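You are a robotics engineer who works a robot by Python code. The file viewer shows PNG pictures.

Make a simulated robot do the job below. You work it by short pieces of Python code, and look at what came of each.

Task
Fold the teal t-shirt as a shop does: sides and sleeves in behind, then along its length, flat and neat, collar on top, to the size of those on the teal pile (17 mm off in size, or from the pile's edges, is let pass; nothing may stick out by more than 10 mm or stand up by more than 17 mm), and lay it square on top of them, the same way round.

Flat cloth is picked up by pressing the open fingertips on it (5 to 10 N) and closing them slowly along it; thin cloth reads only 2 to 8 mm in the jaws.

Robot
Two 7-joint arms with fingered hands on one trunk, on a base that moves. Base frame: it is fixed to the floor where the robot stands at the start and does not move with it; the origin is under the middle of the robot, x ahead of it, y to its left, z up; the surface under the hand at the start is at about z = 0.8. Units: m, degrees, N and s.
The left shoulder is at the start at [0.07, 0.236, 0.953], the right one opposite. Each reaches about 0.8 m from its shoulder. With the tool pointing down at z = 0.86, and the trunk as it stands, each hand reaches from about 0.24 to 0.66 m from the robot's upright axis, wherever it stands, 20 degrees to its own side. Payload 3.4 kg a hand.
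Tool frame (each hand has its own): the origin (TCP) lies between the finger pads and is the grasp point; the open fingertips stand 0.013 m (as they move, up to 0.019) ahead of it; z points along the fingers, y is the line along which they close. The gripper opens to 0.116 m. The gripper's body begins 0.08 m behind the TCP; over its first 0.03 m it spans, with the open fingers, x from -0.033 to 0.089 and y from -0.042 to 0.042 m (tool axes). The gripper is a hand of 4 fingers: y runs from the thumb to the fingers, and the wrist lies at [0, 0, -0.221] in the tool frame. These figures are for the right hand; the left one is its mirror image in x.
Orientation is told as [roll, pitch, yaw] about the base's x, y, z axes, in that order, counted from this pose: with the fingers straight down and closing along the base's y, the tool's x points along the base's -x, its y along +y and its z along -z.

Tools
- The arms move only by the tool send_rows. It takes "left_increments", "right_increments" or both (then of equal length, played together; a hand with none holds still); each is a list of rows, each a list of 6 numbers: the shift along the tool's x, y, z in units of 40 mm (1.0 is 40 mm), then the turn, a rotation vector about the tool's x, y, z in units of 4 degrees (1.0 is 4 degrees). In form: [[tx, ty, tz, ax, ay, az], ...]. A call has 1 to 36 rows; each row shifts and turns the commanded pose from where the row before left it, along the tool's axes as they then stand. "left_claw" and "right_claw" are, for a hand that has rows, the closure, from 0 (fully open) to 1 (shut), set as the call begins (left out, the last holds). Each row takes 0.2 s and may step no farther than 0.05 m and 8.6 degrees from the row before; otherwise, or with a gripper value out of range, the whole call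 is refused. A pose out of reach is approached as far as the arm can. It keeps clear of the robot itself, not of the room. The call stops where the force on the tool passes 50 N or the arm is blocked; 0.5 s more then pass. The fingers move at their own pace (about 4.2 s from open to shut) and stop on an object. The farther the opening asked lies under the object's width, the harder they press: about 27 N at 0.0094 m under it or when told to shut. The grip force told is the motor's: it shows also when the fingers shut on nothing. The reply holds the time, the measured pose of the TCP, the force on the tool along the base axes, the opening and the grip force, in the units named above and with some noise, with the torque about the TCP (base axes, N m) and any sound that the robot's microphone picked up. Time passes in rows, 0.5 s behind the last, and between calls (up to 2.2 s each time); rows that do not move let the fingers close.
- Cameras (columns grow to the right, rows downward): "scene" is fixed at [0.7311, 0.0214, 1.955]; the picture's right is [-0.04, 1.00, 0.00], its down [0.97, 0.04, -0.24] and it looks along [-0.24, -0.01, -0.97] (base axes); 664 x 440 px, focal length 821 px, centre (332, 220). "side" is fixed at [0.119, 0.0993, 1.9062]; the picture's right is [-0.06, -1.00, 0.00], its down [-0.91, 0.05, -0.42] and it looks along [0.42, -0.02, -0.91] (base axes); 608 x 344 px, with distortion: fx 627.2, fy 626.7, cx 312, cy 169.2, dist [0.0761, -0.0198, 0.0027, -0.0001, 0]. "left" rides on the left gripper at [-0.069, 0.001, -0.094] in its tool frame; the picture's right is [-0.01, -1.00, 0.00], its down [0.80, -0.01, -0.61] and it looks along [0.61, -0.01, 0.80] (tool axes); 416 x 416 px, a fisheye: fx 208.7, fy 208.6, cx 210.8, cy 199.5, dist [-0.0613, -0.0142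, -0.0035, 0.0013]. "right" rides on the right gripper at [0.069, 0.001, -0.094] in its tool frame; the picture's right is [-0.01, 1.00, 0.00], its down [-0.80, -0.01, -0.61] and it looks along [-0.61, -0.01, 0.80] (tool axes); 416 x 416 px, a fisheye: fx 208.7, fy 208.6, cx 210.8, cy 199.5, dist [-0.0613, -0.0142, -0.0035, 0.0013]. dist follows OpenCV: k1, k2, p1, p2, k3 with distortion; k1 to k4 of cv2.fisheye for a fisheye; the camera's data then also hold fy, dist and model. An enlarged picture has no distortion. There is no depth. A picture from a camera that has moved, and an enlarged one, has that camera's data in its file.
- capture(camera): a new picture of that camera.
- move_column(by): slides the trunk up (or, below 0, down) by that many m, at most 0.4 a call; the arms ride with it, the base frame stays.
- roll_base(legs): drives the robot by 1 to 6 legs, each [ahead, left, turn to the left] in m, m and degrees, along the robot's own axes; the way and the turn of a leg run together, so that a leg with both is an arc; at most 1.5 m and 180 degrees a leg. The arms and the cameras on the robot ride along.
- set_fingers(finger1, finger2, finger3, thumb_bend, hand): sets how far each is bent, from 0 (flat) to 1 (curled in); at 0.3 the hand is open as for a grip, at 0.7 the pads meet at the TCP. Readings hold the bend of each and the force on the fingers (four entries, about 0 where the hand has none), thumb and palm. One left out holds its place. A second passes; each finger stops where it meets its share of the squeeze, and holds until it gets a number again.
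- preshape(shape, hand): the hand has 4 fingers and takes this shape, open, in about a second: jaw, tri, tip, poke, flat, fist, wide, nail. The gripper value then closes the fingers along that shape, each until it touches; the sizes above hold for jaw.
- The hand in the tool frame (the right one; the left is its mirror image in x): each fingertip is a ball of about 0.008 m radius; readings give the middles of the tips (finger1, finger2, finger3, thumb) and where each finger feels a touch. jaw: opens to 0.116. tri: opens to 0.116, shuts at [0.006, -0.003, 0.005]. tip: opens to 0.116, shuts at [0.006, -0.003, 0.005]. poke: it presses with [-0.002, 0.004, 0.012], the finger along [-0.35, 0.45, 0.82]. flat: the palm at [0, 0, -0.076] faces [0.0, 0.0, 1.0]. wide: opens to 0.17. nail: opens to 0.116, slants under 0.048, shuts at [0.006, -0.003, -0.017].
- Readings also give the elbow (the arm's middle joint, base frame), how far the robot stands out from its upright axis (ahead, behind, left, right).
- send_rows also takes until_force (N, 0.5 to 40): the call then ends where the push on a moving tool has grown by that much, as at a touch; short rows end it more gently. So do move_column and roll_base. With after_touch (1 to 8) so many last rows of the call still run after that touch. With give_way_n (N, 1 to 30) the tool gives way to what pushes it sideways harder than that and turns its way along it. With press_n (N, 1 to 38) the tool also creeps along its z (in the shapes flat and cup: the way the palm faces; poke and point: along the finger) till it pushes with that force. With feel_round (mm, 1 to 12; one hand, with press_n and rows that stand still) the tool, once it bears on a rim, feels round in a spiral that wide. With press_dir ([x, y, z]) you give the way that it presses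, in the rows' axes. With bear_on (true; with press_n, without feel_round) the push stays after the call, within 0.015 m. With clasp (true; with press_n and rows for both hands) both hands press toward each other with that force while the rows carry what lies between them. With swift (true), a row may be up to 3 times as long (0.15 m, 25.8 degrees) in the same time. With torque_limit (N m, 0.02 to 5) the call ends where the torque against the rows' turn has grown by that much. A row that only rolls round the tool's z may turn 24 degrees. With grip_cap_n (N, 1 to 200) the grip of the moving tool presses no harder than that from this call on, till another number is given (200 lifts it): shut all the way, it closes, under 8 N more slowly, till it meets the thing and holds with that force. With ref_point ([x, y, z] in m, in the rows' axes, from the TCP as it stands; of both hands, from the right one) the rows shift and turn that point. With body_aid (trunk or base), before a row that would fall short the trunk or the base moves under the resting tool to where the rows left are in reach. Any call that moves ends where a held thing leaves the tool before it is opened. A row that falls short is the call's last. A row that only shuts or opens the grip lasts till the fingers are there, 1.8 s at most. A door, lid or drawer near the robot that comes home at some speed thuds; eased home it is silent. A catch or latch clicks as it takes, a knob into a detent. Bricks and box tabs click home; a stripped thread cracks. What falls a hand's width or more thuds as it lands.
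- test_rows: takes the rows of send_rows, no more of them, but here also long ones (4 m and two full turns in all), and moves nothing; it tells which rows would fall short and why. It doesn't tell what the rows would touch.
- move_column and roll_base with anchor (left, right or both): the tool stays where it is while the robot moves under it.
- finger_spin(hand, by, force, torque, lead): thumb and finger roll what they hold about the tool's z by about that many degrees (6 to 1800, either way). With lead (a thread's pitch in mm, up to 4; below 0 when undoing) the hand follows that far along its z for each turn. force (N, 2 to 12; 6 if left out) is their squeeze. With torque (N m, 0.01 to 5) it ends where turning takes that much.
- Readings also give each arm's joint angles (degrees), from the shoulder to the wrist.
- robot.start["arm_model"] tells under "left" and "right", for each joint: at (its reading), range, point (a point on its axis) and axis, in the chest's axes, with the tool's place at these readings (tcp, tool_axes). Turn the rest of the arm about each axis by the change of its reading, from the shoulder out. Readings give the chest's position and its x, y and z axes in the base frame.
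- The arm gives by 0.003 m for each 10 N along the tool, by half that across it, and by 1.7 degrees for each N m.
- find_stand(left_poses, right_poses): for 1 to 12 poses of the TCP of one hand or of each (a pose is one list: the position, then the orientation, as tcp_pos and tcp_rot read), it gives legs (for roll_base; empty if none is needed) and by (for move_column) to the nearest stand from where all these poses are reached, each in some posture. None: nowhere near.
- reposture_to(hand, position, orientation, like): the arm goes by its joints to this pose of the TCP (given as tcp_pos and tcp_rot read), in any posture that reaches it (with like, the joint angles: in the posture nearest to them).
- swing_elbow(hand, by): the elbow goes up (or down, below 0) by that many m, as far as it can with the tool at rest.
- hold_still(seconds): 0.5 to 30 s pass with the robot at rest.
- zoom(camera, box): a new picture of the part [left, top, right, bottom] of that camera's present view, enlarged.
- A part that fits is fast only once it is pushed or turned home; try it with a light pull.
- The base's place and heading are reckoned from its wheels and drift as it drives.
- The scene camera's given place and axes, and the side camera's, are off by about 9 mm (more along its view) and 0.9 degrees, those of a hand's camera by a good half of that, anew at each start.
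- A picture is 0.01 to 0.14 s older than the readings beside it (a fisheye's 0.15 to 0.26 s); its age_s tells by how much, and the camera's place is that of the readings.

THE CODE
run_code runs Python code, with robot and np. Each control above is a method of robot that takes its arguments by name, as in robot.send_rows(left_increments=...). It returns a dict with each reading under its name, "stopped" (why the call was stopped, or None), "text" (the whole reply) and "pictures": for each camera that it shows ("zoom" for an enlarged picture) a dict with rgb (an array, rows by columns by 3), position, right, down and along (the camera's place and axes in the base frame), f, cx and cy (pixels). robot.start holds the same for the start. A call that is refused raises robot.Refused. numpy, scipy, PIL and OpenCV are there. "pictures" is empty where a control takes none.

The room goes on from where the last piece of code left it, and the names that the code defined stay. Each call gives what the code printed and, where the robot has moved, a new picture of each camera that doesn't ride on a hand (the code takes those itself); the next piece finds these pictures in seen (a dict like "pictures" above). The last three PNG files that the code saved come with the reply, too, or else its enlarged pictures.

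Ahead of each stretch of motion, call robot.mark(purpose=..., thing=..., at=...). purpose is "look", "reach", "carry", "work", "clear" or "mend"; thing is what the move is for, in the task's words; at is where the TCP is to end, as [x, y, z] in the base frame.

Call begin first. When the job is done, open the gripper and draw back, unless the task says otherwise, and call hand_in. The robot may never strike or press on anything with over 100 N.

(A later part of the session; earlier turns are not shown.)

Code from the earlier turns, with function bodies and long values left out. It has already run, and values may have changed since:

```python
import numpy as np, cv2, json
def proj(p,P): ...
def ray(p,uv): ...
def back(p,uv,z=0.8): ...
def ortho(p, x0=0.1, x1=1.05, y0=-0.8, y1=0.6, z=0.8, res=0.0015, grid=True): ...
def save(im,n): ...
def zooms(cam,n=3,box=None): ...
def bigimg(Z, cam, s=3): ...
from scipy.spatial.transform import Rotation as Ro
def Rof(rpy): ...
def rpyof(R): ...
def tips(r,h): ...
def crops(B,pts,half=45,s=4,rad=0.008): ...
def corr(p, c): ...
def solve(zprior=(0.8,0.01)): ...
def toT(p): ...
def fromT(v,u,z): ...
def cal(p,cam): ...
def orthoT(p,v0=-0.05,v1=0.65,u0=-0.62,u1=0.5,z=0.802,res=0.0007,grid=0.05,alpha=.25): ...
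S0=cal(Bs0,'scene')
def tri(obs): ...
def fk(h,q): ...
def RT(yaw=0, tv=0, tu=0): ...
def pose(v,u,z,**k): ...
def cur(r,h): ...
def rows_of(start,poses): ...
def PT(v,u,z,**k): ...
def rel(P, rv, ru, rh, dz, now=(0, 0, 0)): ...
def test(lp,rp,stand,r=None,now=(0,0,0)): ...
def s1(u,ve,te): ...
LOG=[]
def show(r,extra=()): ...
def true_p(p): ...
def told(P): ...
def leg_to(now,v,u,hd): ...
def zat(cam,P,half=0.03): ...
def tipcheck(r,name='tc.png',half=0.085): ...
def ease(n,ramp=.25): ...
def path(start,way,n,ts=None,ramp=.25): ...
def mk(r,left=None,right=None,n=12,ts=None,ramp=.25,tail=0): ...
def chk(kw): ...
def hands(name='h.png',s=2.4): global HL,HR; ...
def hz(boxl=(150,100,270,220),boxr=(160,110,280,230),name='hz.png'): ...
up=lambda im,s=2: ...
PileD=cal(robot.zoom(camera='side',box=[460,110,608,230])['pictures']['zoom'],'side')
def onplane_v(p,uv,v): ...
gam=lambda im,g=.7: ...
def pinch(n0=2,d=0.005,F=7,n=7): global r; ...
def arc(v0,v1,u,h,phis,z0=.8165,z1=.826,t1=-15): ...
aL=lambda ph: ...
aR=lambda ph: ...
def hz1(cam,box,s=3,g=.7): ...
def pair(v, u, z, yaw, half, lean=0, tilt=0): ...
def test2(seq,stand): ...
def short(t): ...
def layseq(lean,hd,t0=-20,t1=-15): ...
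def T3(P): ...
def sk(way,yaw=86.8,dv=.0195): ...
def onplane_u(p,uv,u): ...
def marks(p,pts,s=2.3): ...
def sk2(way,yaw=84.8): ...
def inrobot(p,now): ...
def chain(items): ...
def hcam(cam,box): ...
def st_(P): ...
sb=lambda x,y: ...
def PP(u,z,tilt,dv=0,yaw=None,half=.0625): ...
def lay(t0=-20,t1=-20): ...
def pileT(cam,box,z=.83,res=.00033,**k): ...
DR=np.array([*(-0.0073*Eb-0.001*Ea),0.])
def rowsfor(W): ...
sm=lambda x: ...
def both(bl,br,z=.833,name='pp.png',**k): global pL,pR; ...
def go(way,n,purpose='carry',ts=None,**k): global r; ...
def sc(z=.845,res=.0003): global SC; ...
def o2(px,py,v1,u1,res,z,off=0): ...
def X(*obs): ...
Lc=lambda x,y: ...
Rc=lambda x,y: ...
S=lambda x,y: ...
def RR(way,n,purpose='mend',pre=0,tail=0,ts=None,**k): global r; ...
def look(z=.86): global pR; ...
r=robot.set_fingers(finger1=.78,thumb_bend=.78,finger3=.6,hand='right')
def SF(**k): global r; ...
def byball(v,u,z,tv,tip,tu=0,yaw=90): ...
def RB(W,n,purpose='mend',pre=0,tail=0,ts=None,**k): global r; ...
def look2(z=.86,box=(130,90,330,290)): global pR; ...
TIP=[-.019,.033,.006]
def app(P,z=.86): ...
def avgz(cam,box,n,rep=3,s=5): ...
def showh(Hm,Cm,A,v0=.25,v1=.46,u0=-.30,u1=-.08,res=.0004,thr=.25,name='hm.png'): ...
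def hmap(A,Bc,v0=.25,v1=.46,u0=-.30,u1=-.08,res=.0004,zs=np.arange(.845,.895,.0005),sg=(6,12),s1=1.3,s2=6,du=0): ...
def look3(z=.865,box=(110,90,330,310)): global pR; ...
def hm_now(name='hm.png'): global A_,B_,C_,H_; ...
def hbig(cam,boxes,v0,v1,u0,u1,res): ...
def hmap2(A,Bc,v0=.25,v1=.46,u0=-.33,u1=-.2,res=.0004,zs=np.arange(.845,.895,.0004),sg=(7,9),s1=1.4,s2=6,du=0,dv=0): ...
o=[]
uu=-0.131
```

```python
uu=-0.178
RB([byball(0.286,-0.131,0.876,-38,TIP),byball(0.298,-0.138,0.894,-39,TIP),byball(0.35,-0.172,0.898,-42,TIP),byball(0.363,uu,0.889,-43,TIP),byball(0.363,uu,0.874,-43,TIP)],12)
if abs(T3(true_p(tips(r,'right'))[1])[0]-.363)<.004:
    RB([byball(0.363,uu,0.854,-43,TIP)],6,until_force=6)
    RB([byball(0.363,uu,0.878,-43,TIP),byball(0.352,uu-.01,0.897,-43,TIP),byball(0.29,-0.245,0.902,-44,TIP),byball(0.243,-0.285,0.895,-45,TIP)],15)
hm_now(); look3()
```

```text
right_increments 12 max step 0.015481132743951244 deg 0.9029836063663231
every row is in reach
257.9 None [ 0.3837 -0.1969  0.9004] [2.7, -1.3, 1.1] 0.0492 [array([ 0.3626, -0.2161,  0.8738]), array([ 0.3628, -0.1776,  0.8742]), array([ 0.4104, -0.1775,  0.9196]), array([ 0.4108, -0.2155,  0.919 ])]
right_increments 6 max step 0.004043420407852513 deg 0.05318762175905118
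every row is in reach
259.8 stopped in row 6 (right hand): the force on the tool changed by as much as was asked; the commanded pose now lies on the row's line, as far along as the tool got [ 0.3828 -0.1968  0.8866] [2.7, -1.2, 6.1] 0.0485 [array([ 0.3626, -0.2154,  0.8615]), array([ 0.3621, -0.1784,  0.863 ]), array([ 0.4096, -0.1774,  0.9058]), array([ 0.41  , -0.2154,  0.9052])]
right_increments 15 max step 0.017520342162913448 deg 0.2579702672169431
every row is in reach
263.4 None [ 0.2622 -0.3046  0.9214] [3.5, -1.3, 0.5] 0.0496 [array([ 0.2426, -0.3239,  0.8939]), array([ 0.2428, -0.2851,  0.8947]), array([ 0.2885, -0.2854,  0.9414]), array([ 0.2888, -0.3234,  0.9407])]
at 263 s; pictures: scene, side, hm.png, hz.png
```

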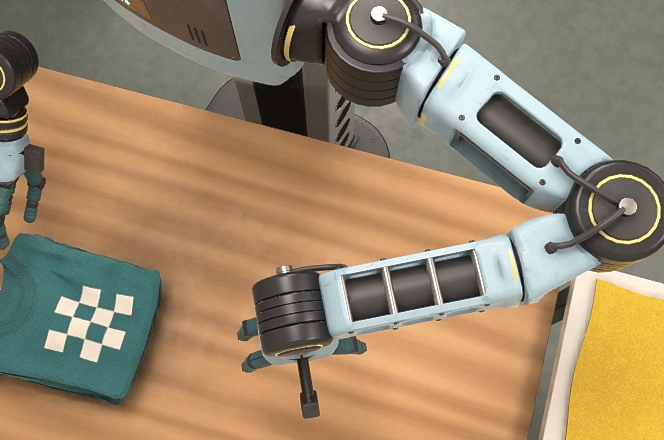

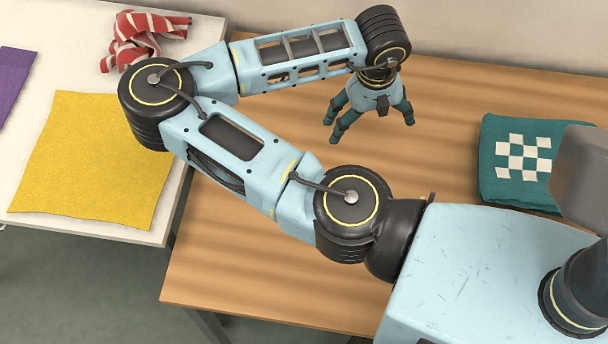

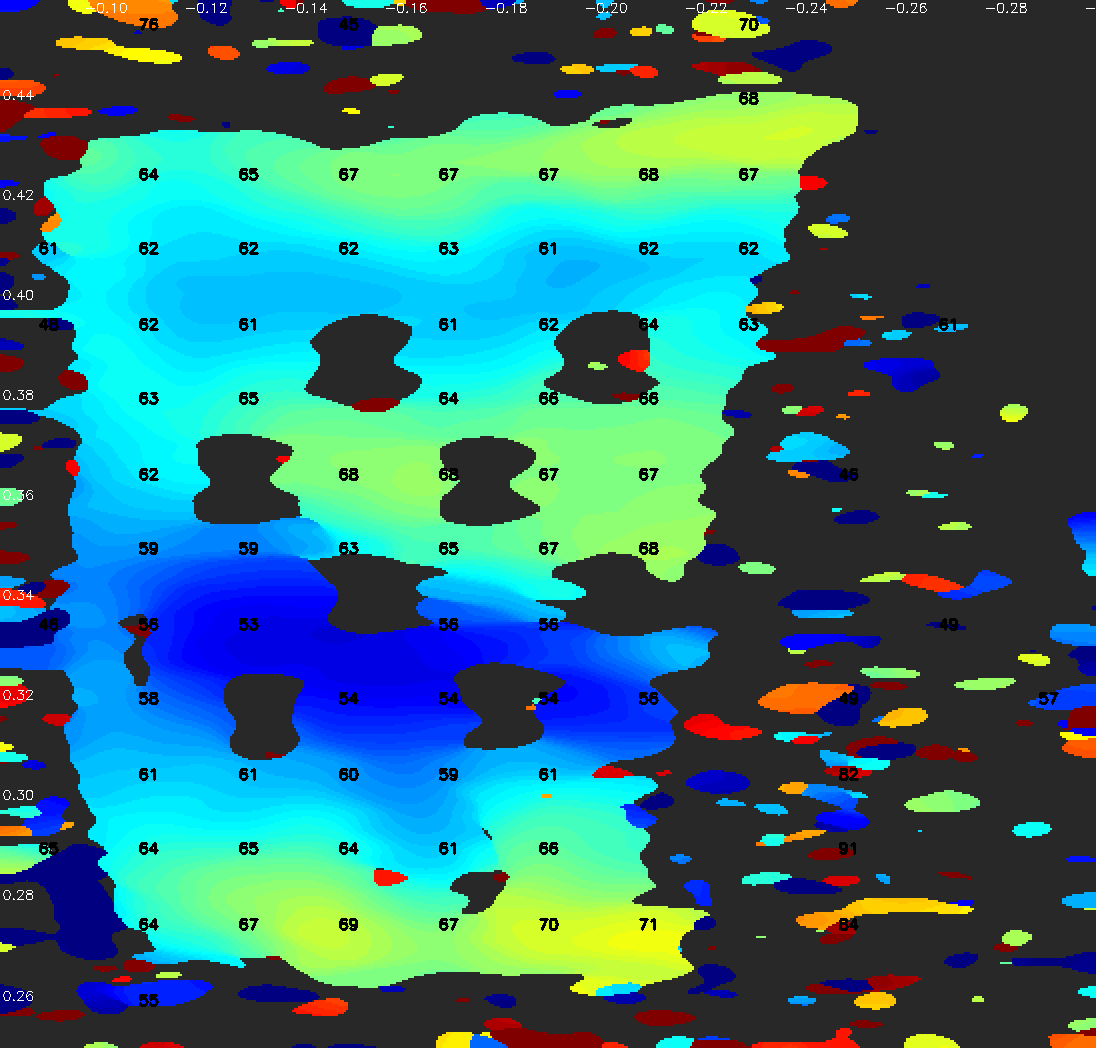

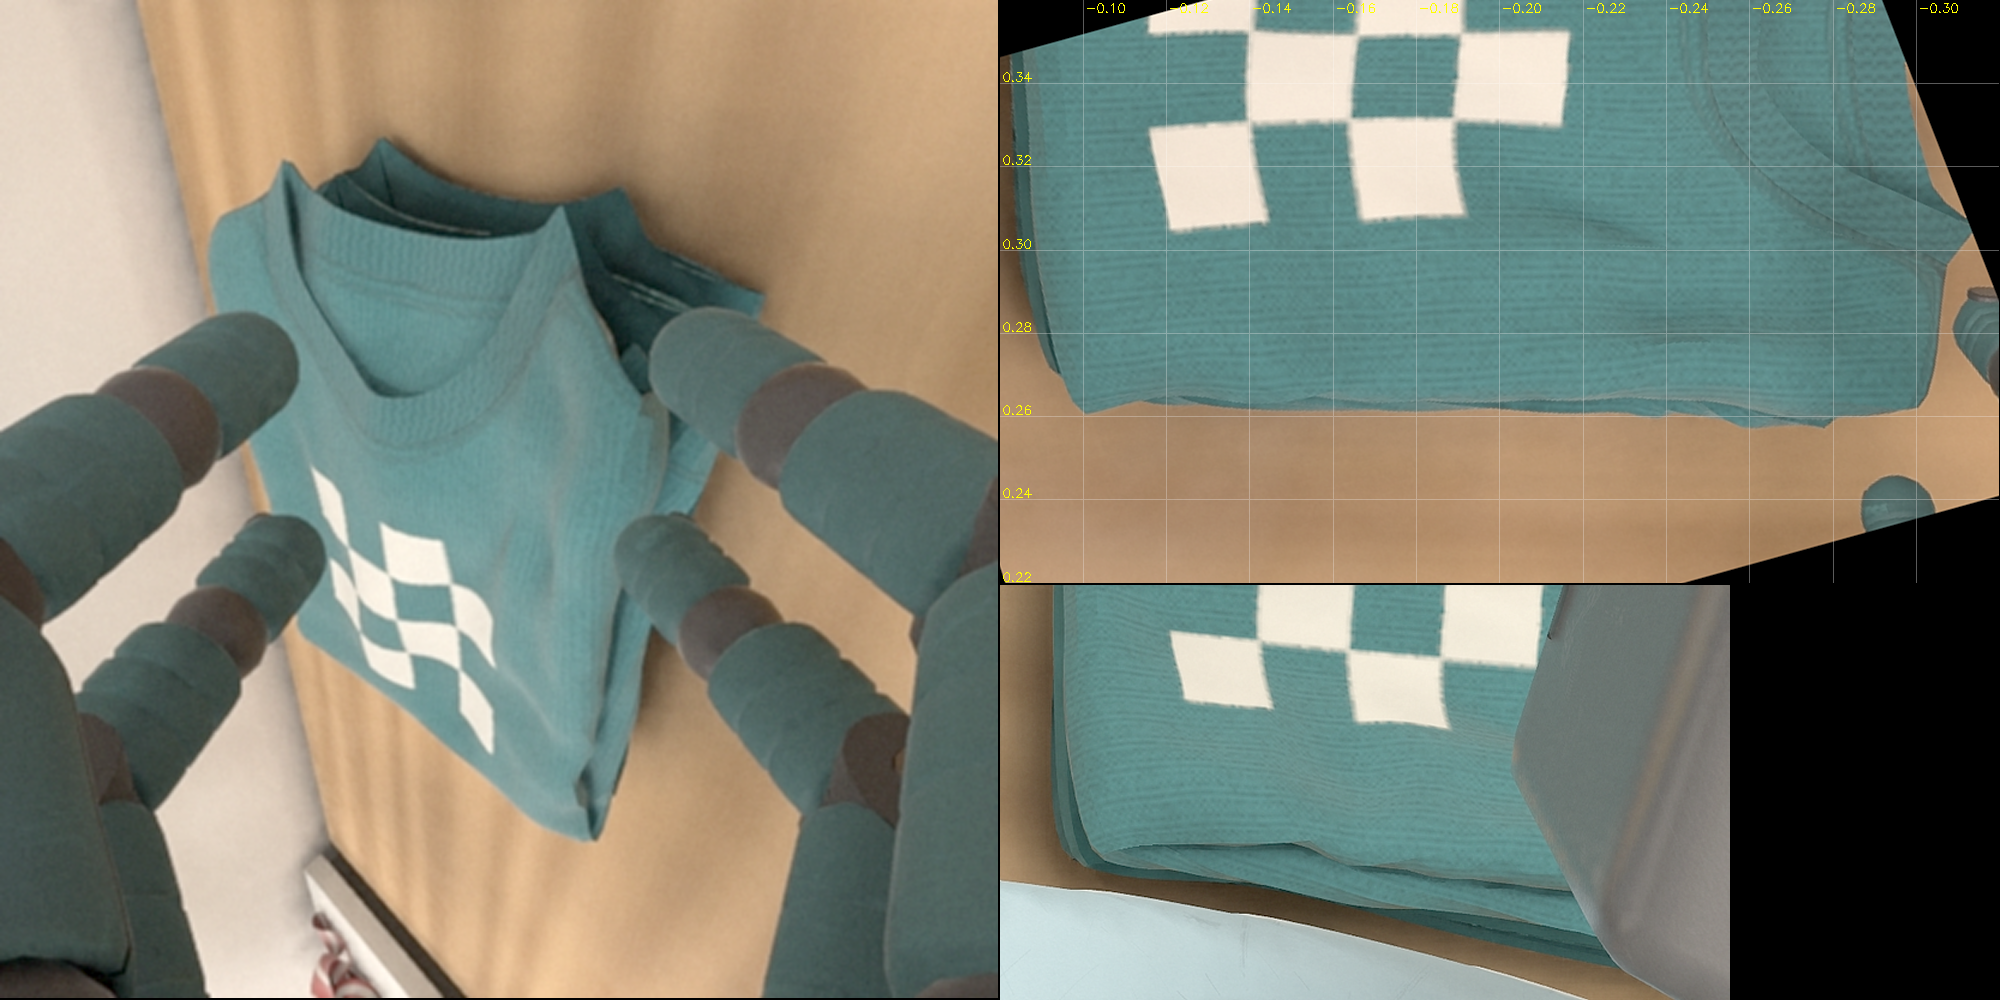

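```python
def havg(box,n=4):
    p=hcam('right',box); acc=p['rgb'].astype(np.float32)
    for i in range(n-1): acc=acc+hcam('right',box)['rgb']
    p['rgb']=acc/n; return p
pH=havg((150,120,290,260)); A2=avgz('scene',(0,225,100,400),3,rep=2); best=None
for dv in np.arange(-.001,.0041,.0005):
    h_,c_=hmap2(A2,pH,dv=dv); q=np.mean(c_[250:480,40:230])
    if best is None or q>best[0]: best=(q,dv,h_,c_)
print(best[:2]); showh(best[2],best[3],A2,u0=-.33,u1=-.2,thr=.25)
sc(.85); k=dict(v0=.235,v1=.475,u0=-.34,u1=-.07,res=.00027,grid=.02)
now=gam(orthoT(SC,z=.852,**k),.75); old=orthoT(S0,z=.828,**{**k,'grid':0}).astype(int)
m=((old[...,0]<old[...,1]+5)&(old.sum(-1)>30)|(old.min(-1)>190)).astype(np.uint8); m=cv2.morphologyEx(m,cv2.MORPH_CLOSE,np.ones((41,41),np.uint8))
cs,_=cv2.findContours(m,cv2.RETR_EXTERNAL,cv2.CHAIN_APPROX_NONE); now=now.copy(); cv2.drawContours(now,[max(cs,key=len)],-1,(255,0,0),1)
save(now,'z.png')
save(np.hstack([gam(orthoT(p_,z=z_,v0=.235,v1=.475,u0=-.34,u1=-.2,res=.00024,grid=.01),.75) for p_,z_ in ((PileD,.83),(dict(pH,rgb=pH['rgb'].astype(np.uint8)),.86))]),'hz.png')
```

```text
(np.float32(0.29830563), np.float64(0.002))
at 263 s; pictures: hm.png, z.png, hz.png
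```

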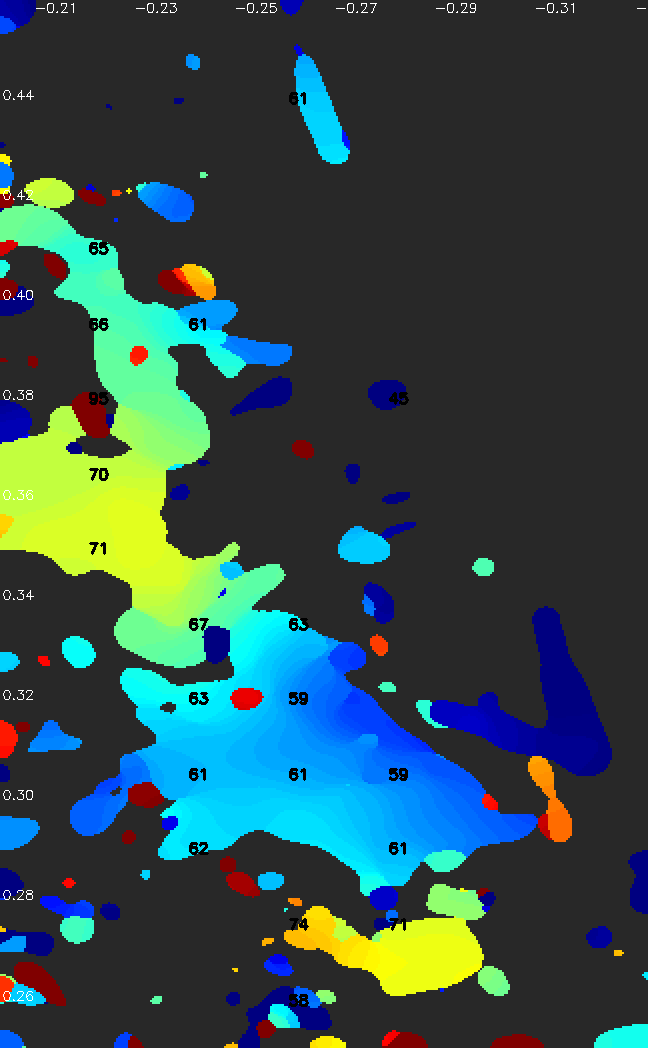

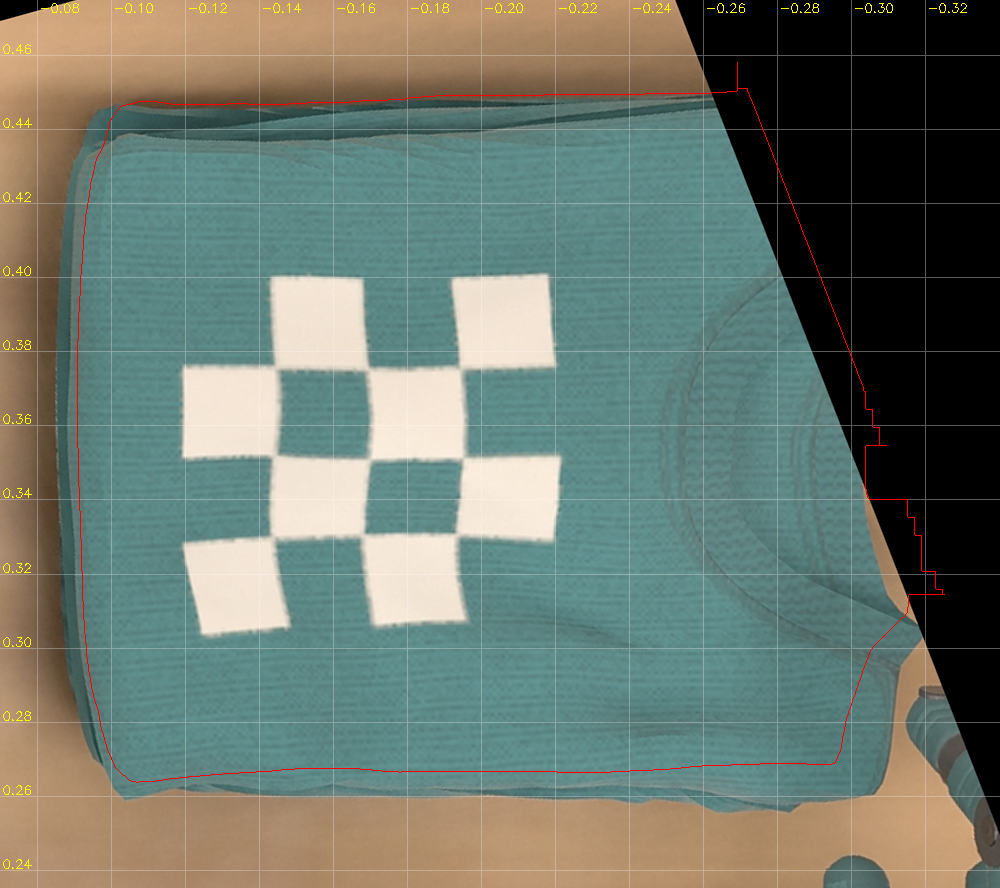

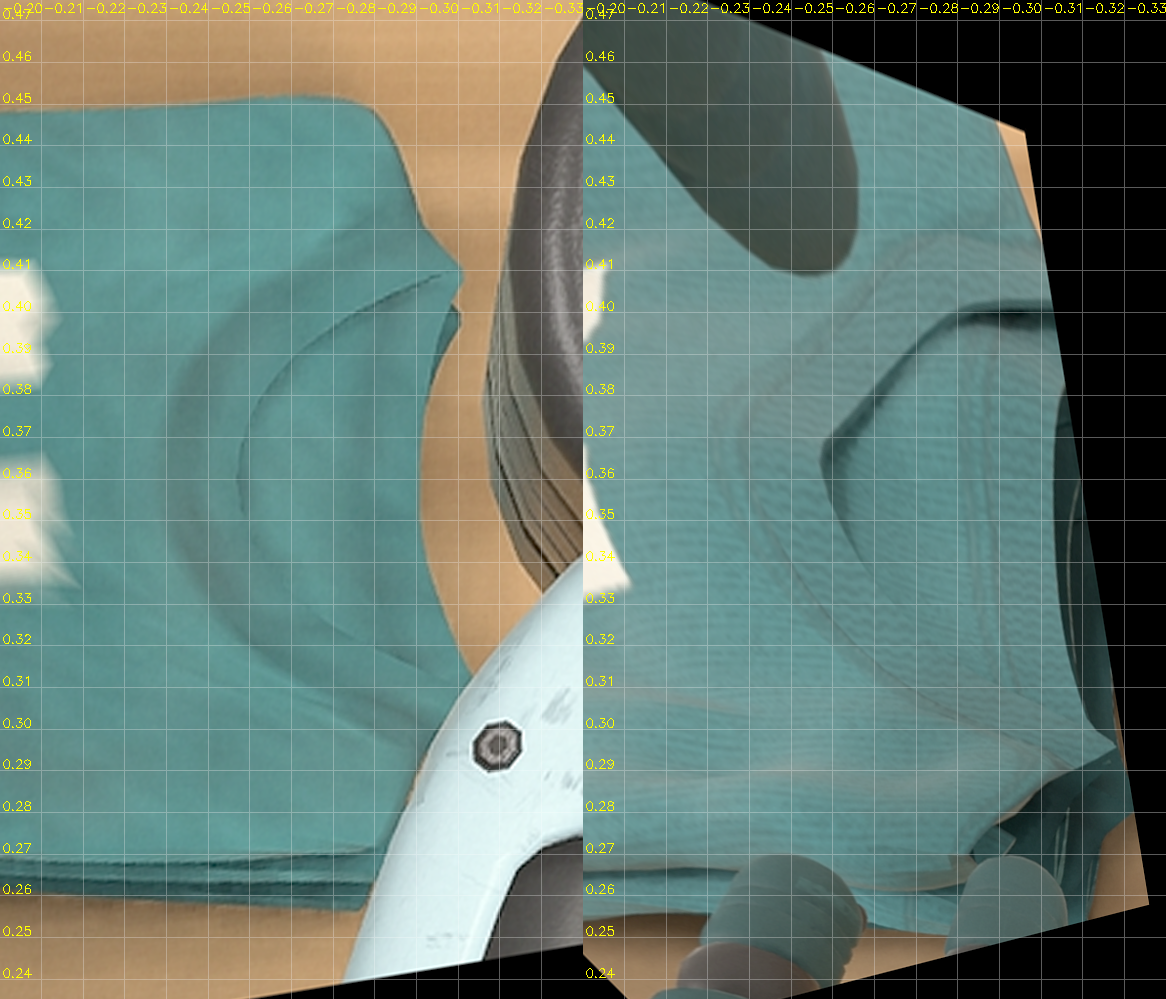

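```python
uu=-0.241
RB([byball(0.268,-0.256,0.894,-43,TIP),byball(0.280,uu,0.886,-42,TIP),byball(0.281,uu,0.870,-42,TIP)],8)
RB([byball(0.281,uu,0.853,-42,TIP)],5,until_force=6)
def shiftR(dv,du,dz,n,**k):
    global r
    R_=cur(r,'right')[1]; d=R_.T@(fromT(dv,du,dz)-fromT(0,0,0))
    Rz=Ro.from_euler('z',-DR[2]).as_matrix(); d=R_.T@(Rz@(fromT(dv,du,dz)-fromT(0,0,0)))
    robot.mark(purpose='mend',thing='teal t-shirt',at=[float(x) for x in np.array(r['right_tcp_pos'])+R_@d])
    r=robot.send_rows(right_increments=[[float(x) for x in d/n/.04]+[0,0,0]]*n,**k); LOG.append(r)
    print(r['t'],r['stopped'],T3(true_p(r['right_tcp_pos'])),r['right_contact_force'],[T3(x) for x in true_p(tips(r,'right'))])
shiftR(.009,0,0,4)
look3(.852)
```

```text
right_increments 8 max step 0.013884201171882564 deg 0.6990737961280942
every row is in reach
265.4 None [ 0.3011 -0.2594  0.897 ] [2.9, -1.0, 1.3] 0.0496 [array([ 0.2802, -0.2788,  0.8704]), array([ 0.2803, -0.24  ,  0.8713]), array([ 0.3282, -0.2401,  0.9158]), array([ 0.3286, -0.2781,  0.915 ])]
right_increments 5 max step 0.004412820207278331 deg 0.047805826616422874
every row is in reach
267.2 stopped in row 5 (right hand): the force on the tool changed by as much as was asked; the commanded pose now lies on the row's line, as far along as the tool got [ 0.3013 -0.2599  0.8845] [1.9, -0.2, 5.4] 0.0488 [array([ 0.2806, -0.2792,  0.8595]), array([ 0.281 , -0.2411,  0.8591]), array([ 0.3284, -0.2405,  0.9033]), array([ 0.3289, -0.2785,  0.9025])]
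268.6 None [ 0.3082 -0.2599  0.8853] [-1.9, 0.3, 6.9] [array([ 0.285 , -0.279 ,  0.8581]), array([ 0.2863, -0.2407,  0.8587]), array([ 0.3354, -0.2405,  0.9039]), array([ 0.3358, -0.2785,  0.9031])]
at 269 s; pictures: scene, side, hz.png
```

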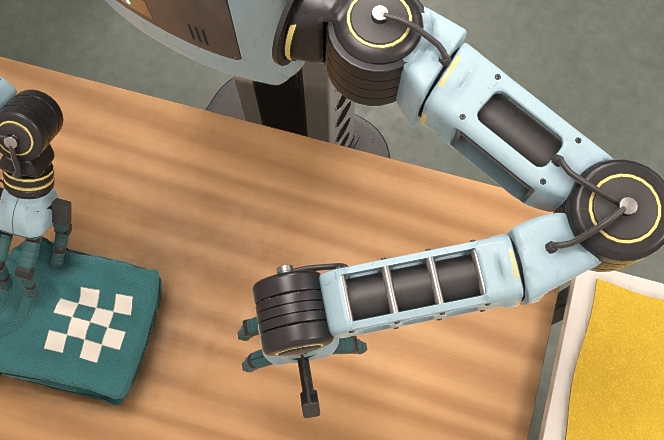

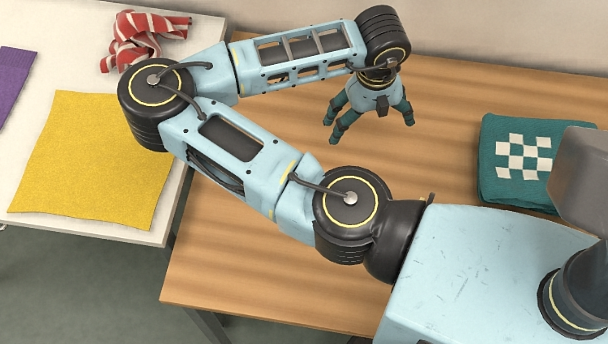

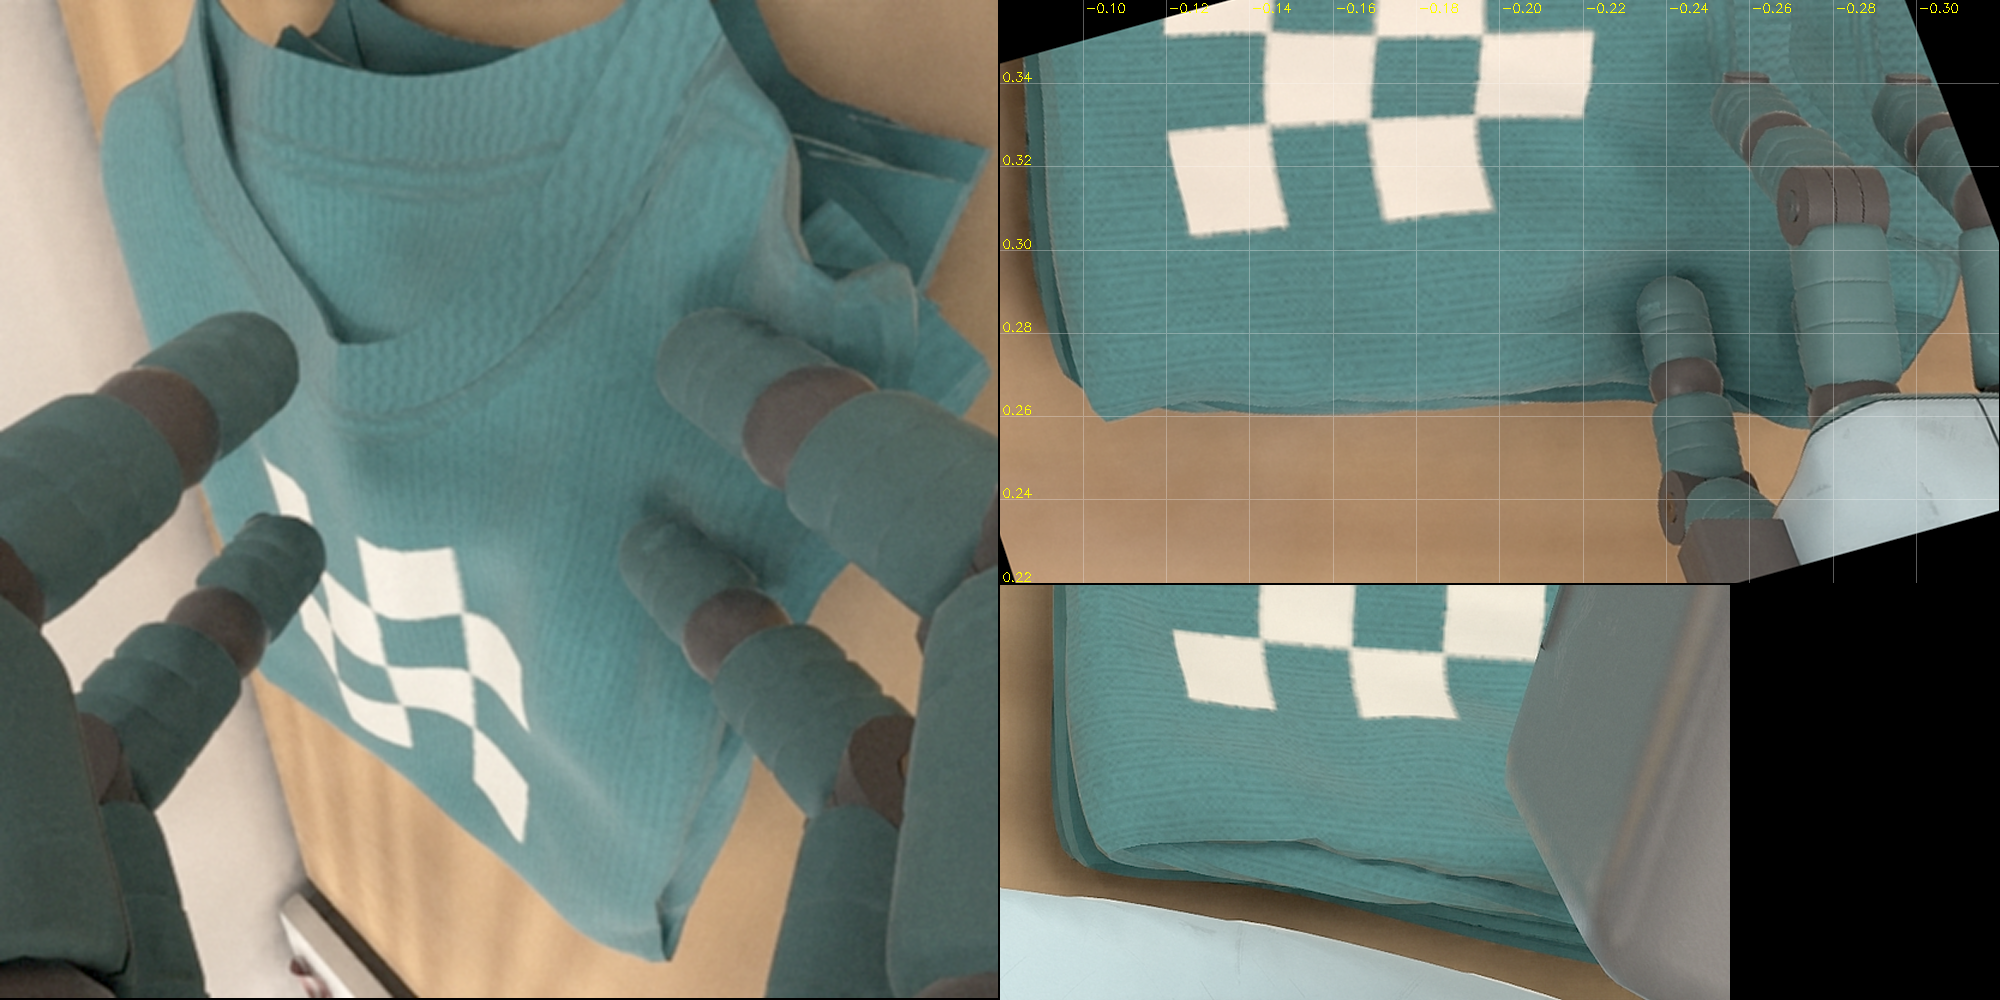

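```python
shiftR(.004,0,0,2)
RB([byball(0.291,-0.241,0.874,-42,TIP),byball(0.285,-0.246,0.893,-43,TIP),byball(0.262,-0.272,0.900,-44,TIP),byball(0.235,-0.295,0.897,-45,TIP)],11)
hm_now(); look3(.852)
```

```text
269.6 None [ 0.3125 -0.2602  0.8848] [-0.9, -0.1, 5.6] [array([ 0.291 , -0.2793,  0.8584]), array([ 0.2914, -0.2417,  0.8589]), array([ 0.3397, -0.2408,  0.9035]), array([ 0.3402, -0.2788,  0.9027])]
right_increments 11 max step 0.013591572183139295 deg 0.6731310152357559
every row is in reach
272.5 None [ 0.2572 -0.3138  0.9221] [3.4, -0.9, 0.9] 0.0492 [array([ 0.2371, -0.3329,  0.8946]), array([ 0.2377, -0.2953,  0.8949]), array([ 0.2833, -0.2945,  0.9422]), array([ 0.2836, -0.3325,  0.9417])]
at 272 s; pictures: scene, side, hm.png, hz.png
```

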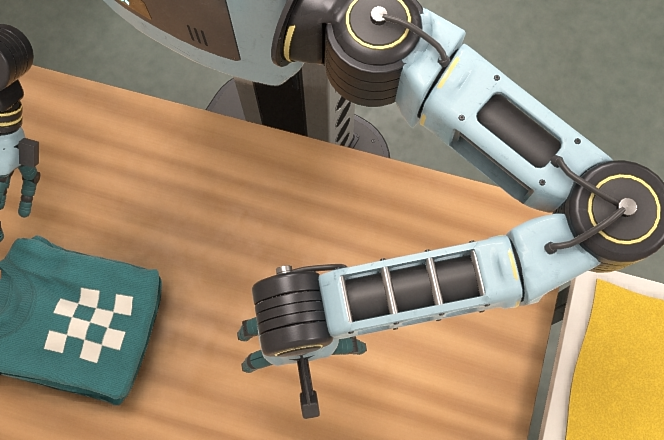

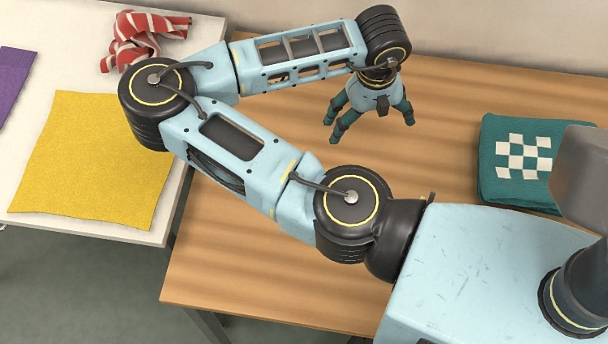

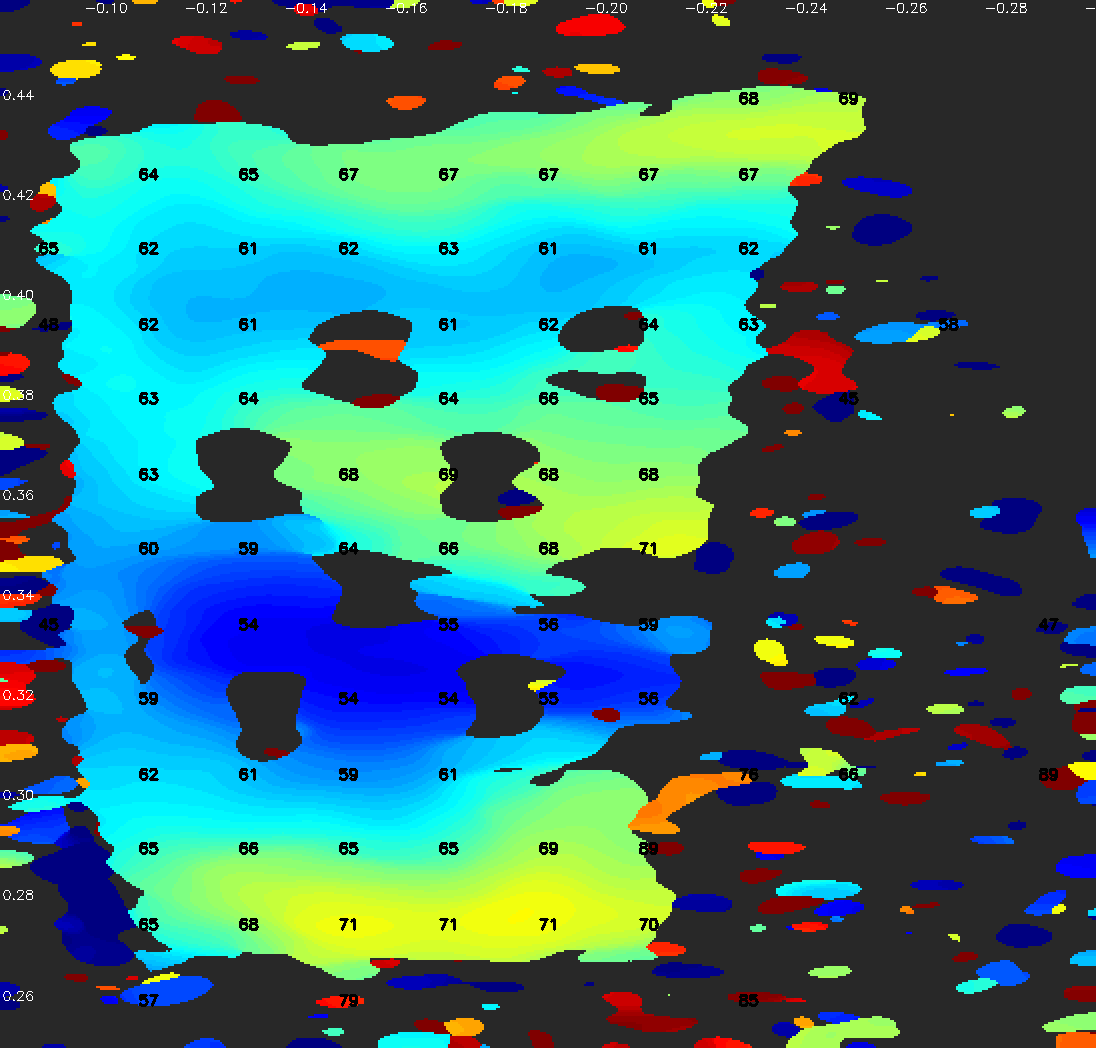

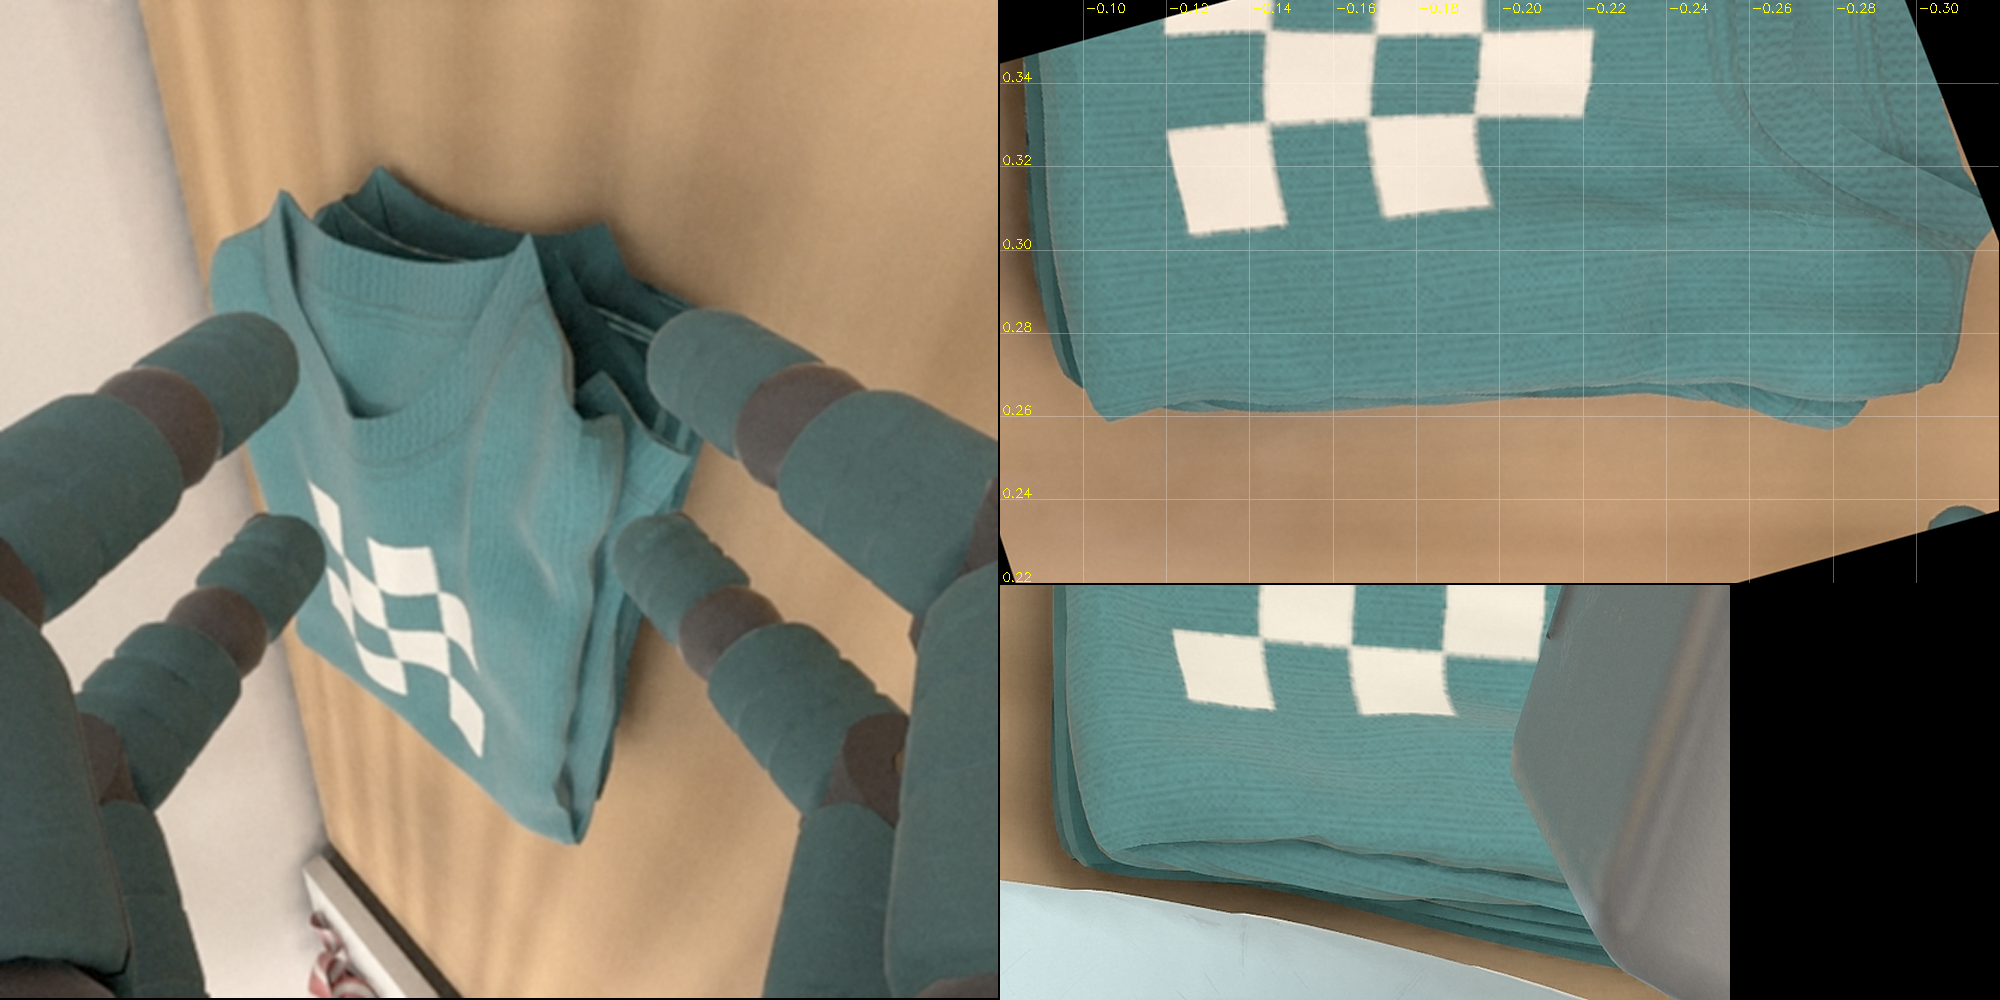

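```python
pH=havg((205,160,275,230)); a=up(gam(pH['rgb'].astype(np.uint8),.7),2.4)
s=cal(robot.zoom(camera='scene',box=[0,210,110,300])['pictures']['zoom'],'scene')
b=gam(orthoT(s,v0=.225,v1=.345,u0=-.32,u1=-.2,z=.85,res=.00012,grid=.01),.75)
o=np.zeros((1000,2000,3),np.uint8); o[:a.shape[0],:a.shape[1]]=a[:1000,:1000]; o[:b.shape[0],1000:1000+b.shape[1]]=b[:1000,:1000]; save(o,'hz.png')
pG=havg((150,130,290,270)); A2=avgz('scene',(0,225,100,400),3,rep=2)
h_,c_=hmap2(A2,pG,dv=.002); showh(h_,c_,A2,u0=-.33,u1=-.2,thr=.25)
```

```text
at 272 s; pictures: hz.png, hm.png
```

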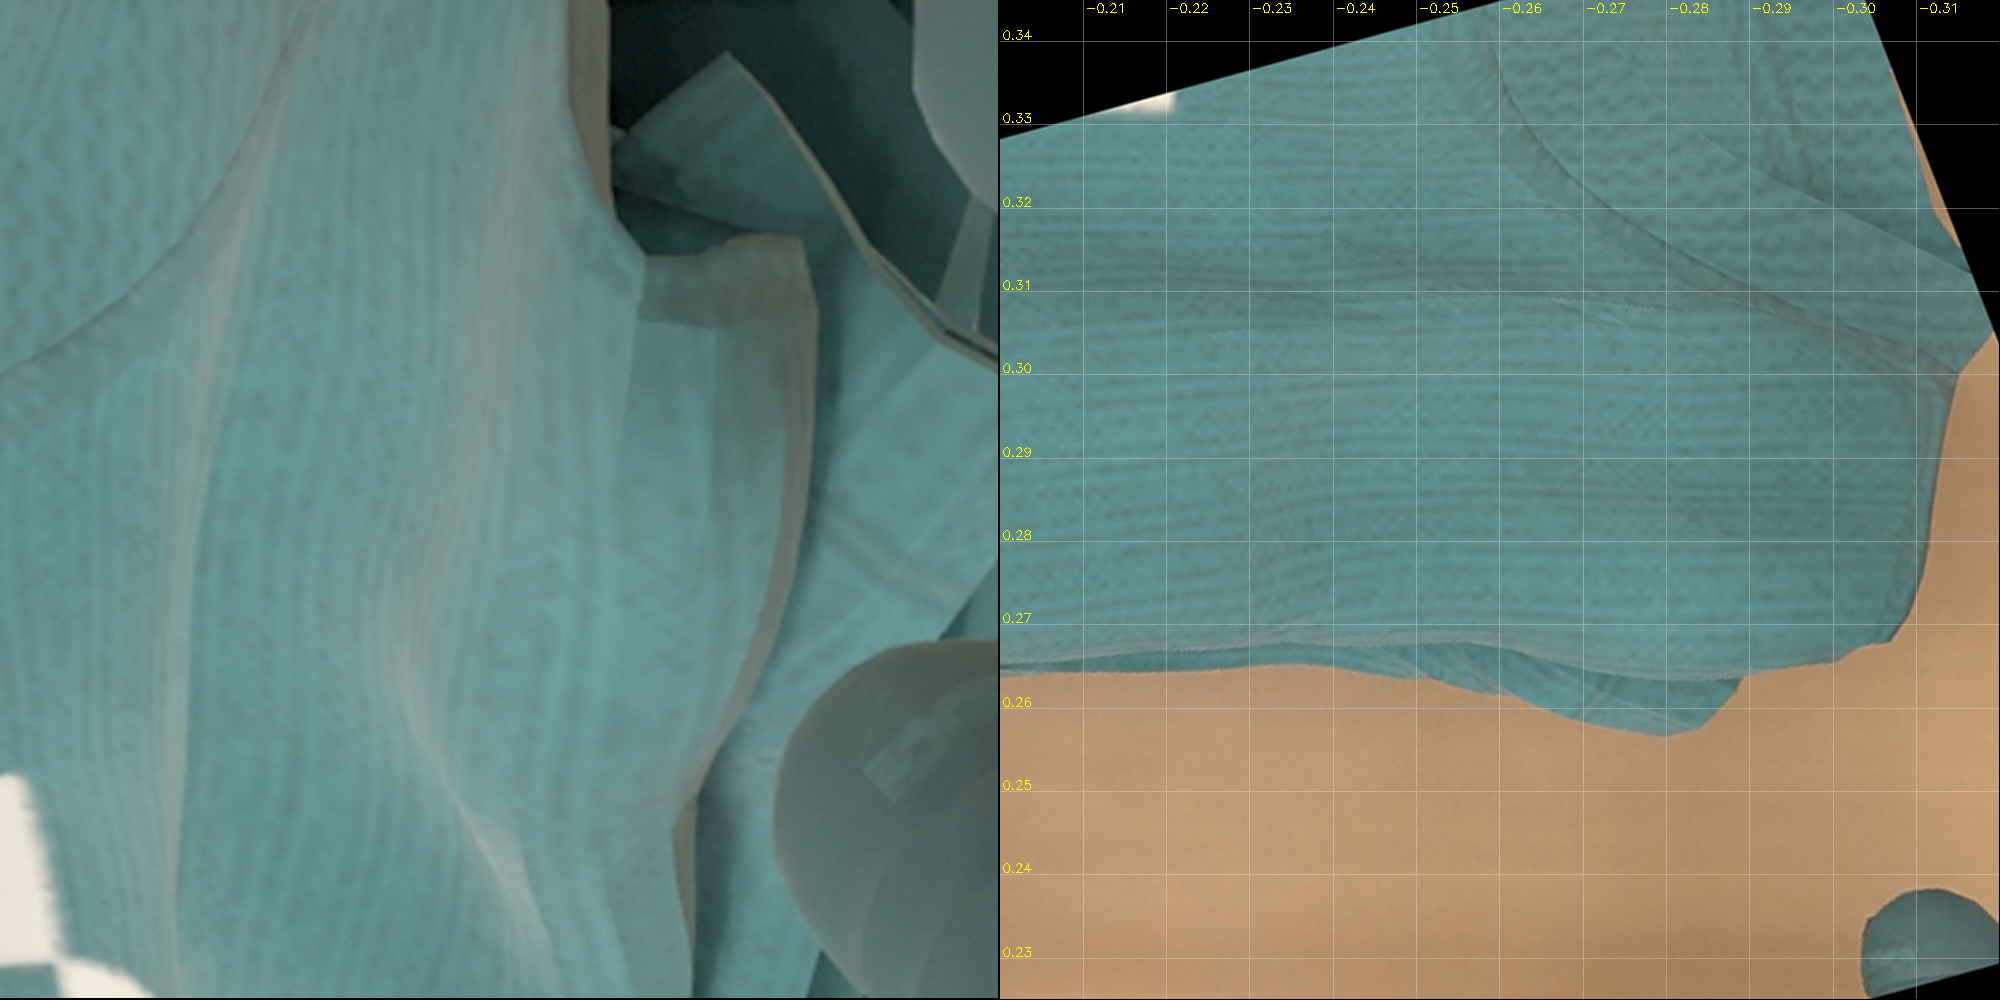

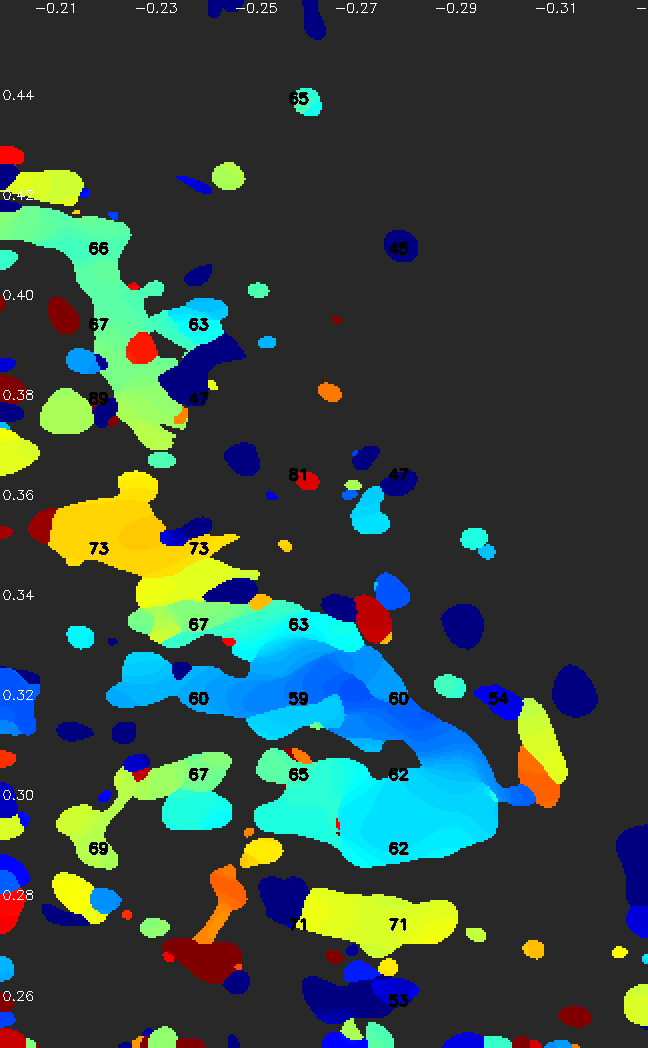

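```python
uu=-0.277
RB([byball(0.234,-0.283,0.868,-45,TIP),byball(0.243,uu,0.853,-45,TIP),byball(0.255,uu,0.852,-45,TIP),byball(0.267,uu,0.8525,-45,TIP)],12)
look2(.85)
```

```text
right_increments 12 max step 0.00857676279733181 deg 0.07405807184605746
every row is in reach
275.2 None [ 0.2845 -0.2959  0.8816] [2.7, -0.9, 1.1] 0.0492 [array([ 0.2644, -0.315 ,  0.8541]), array([ 0.265 , -0.2774,  0.8544]), array([ 0.3106, -0.2766,  0.9017]), array([ 0.3109, -0.3146,  0.9012])]
at 275 s; pictures: scene, side, hz.png
```

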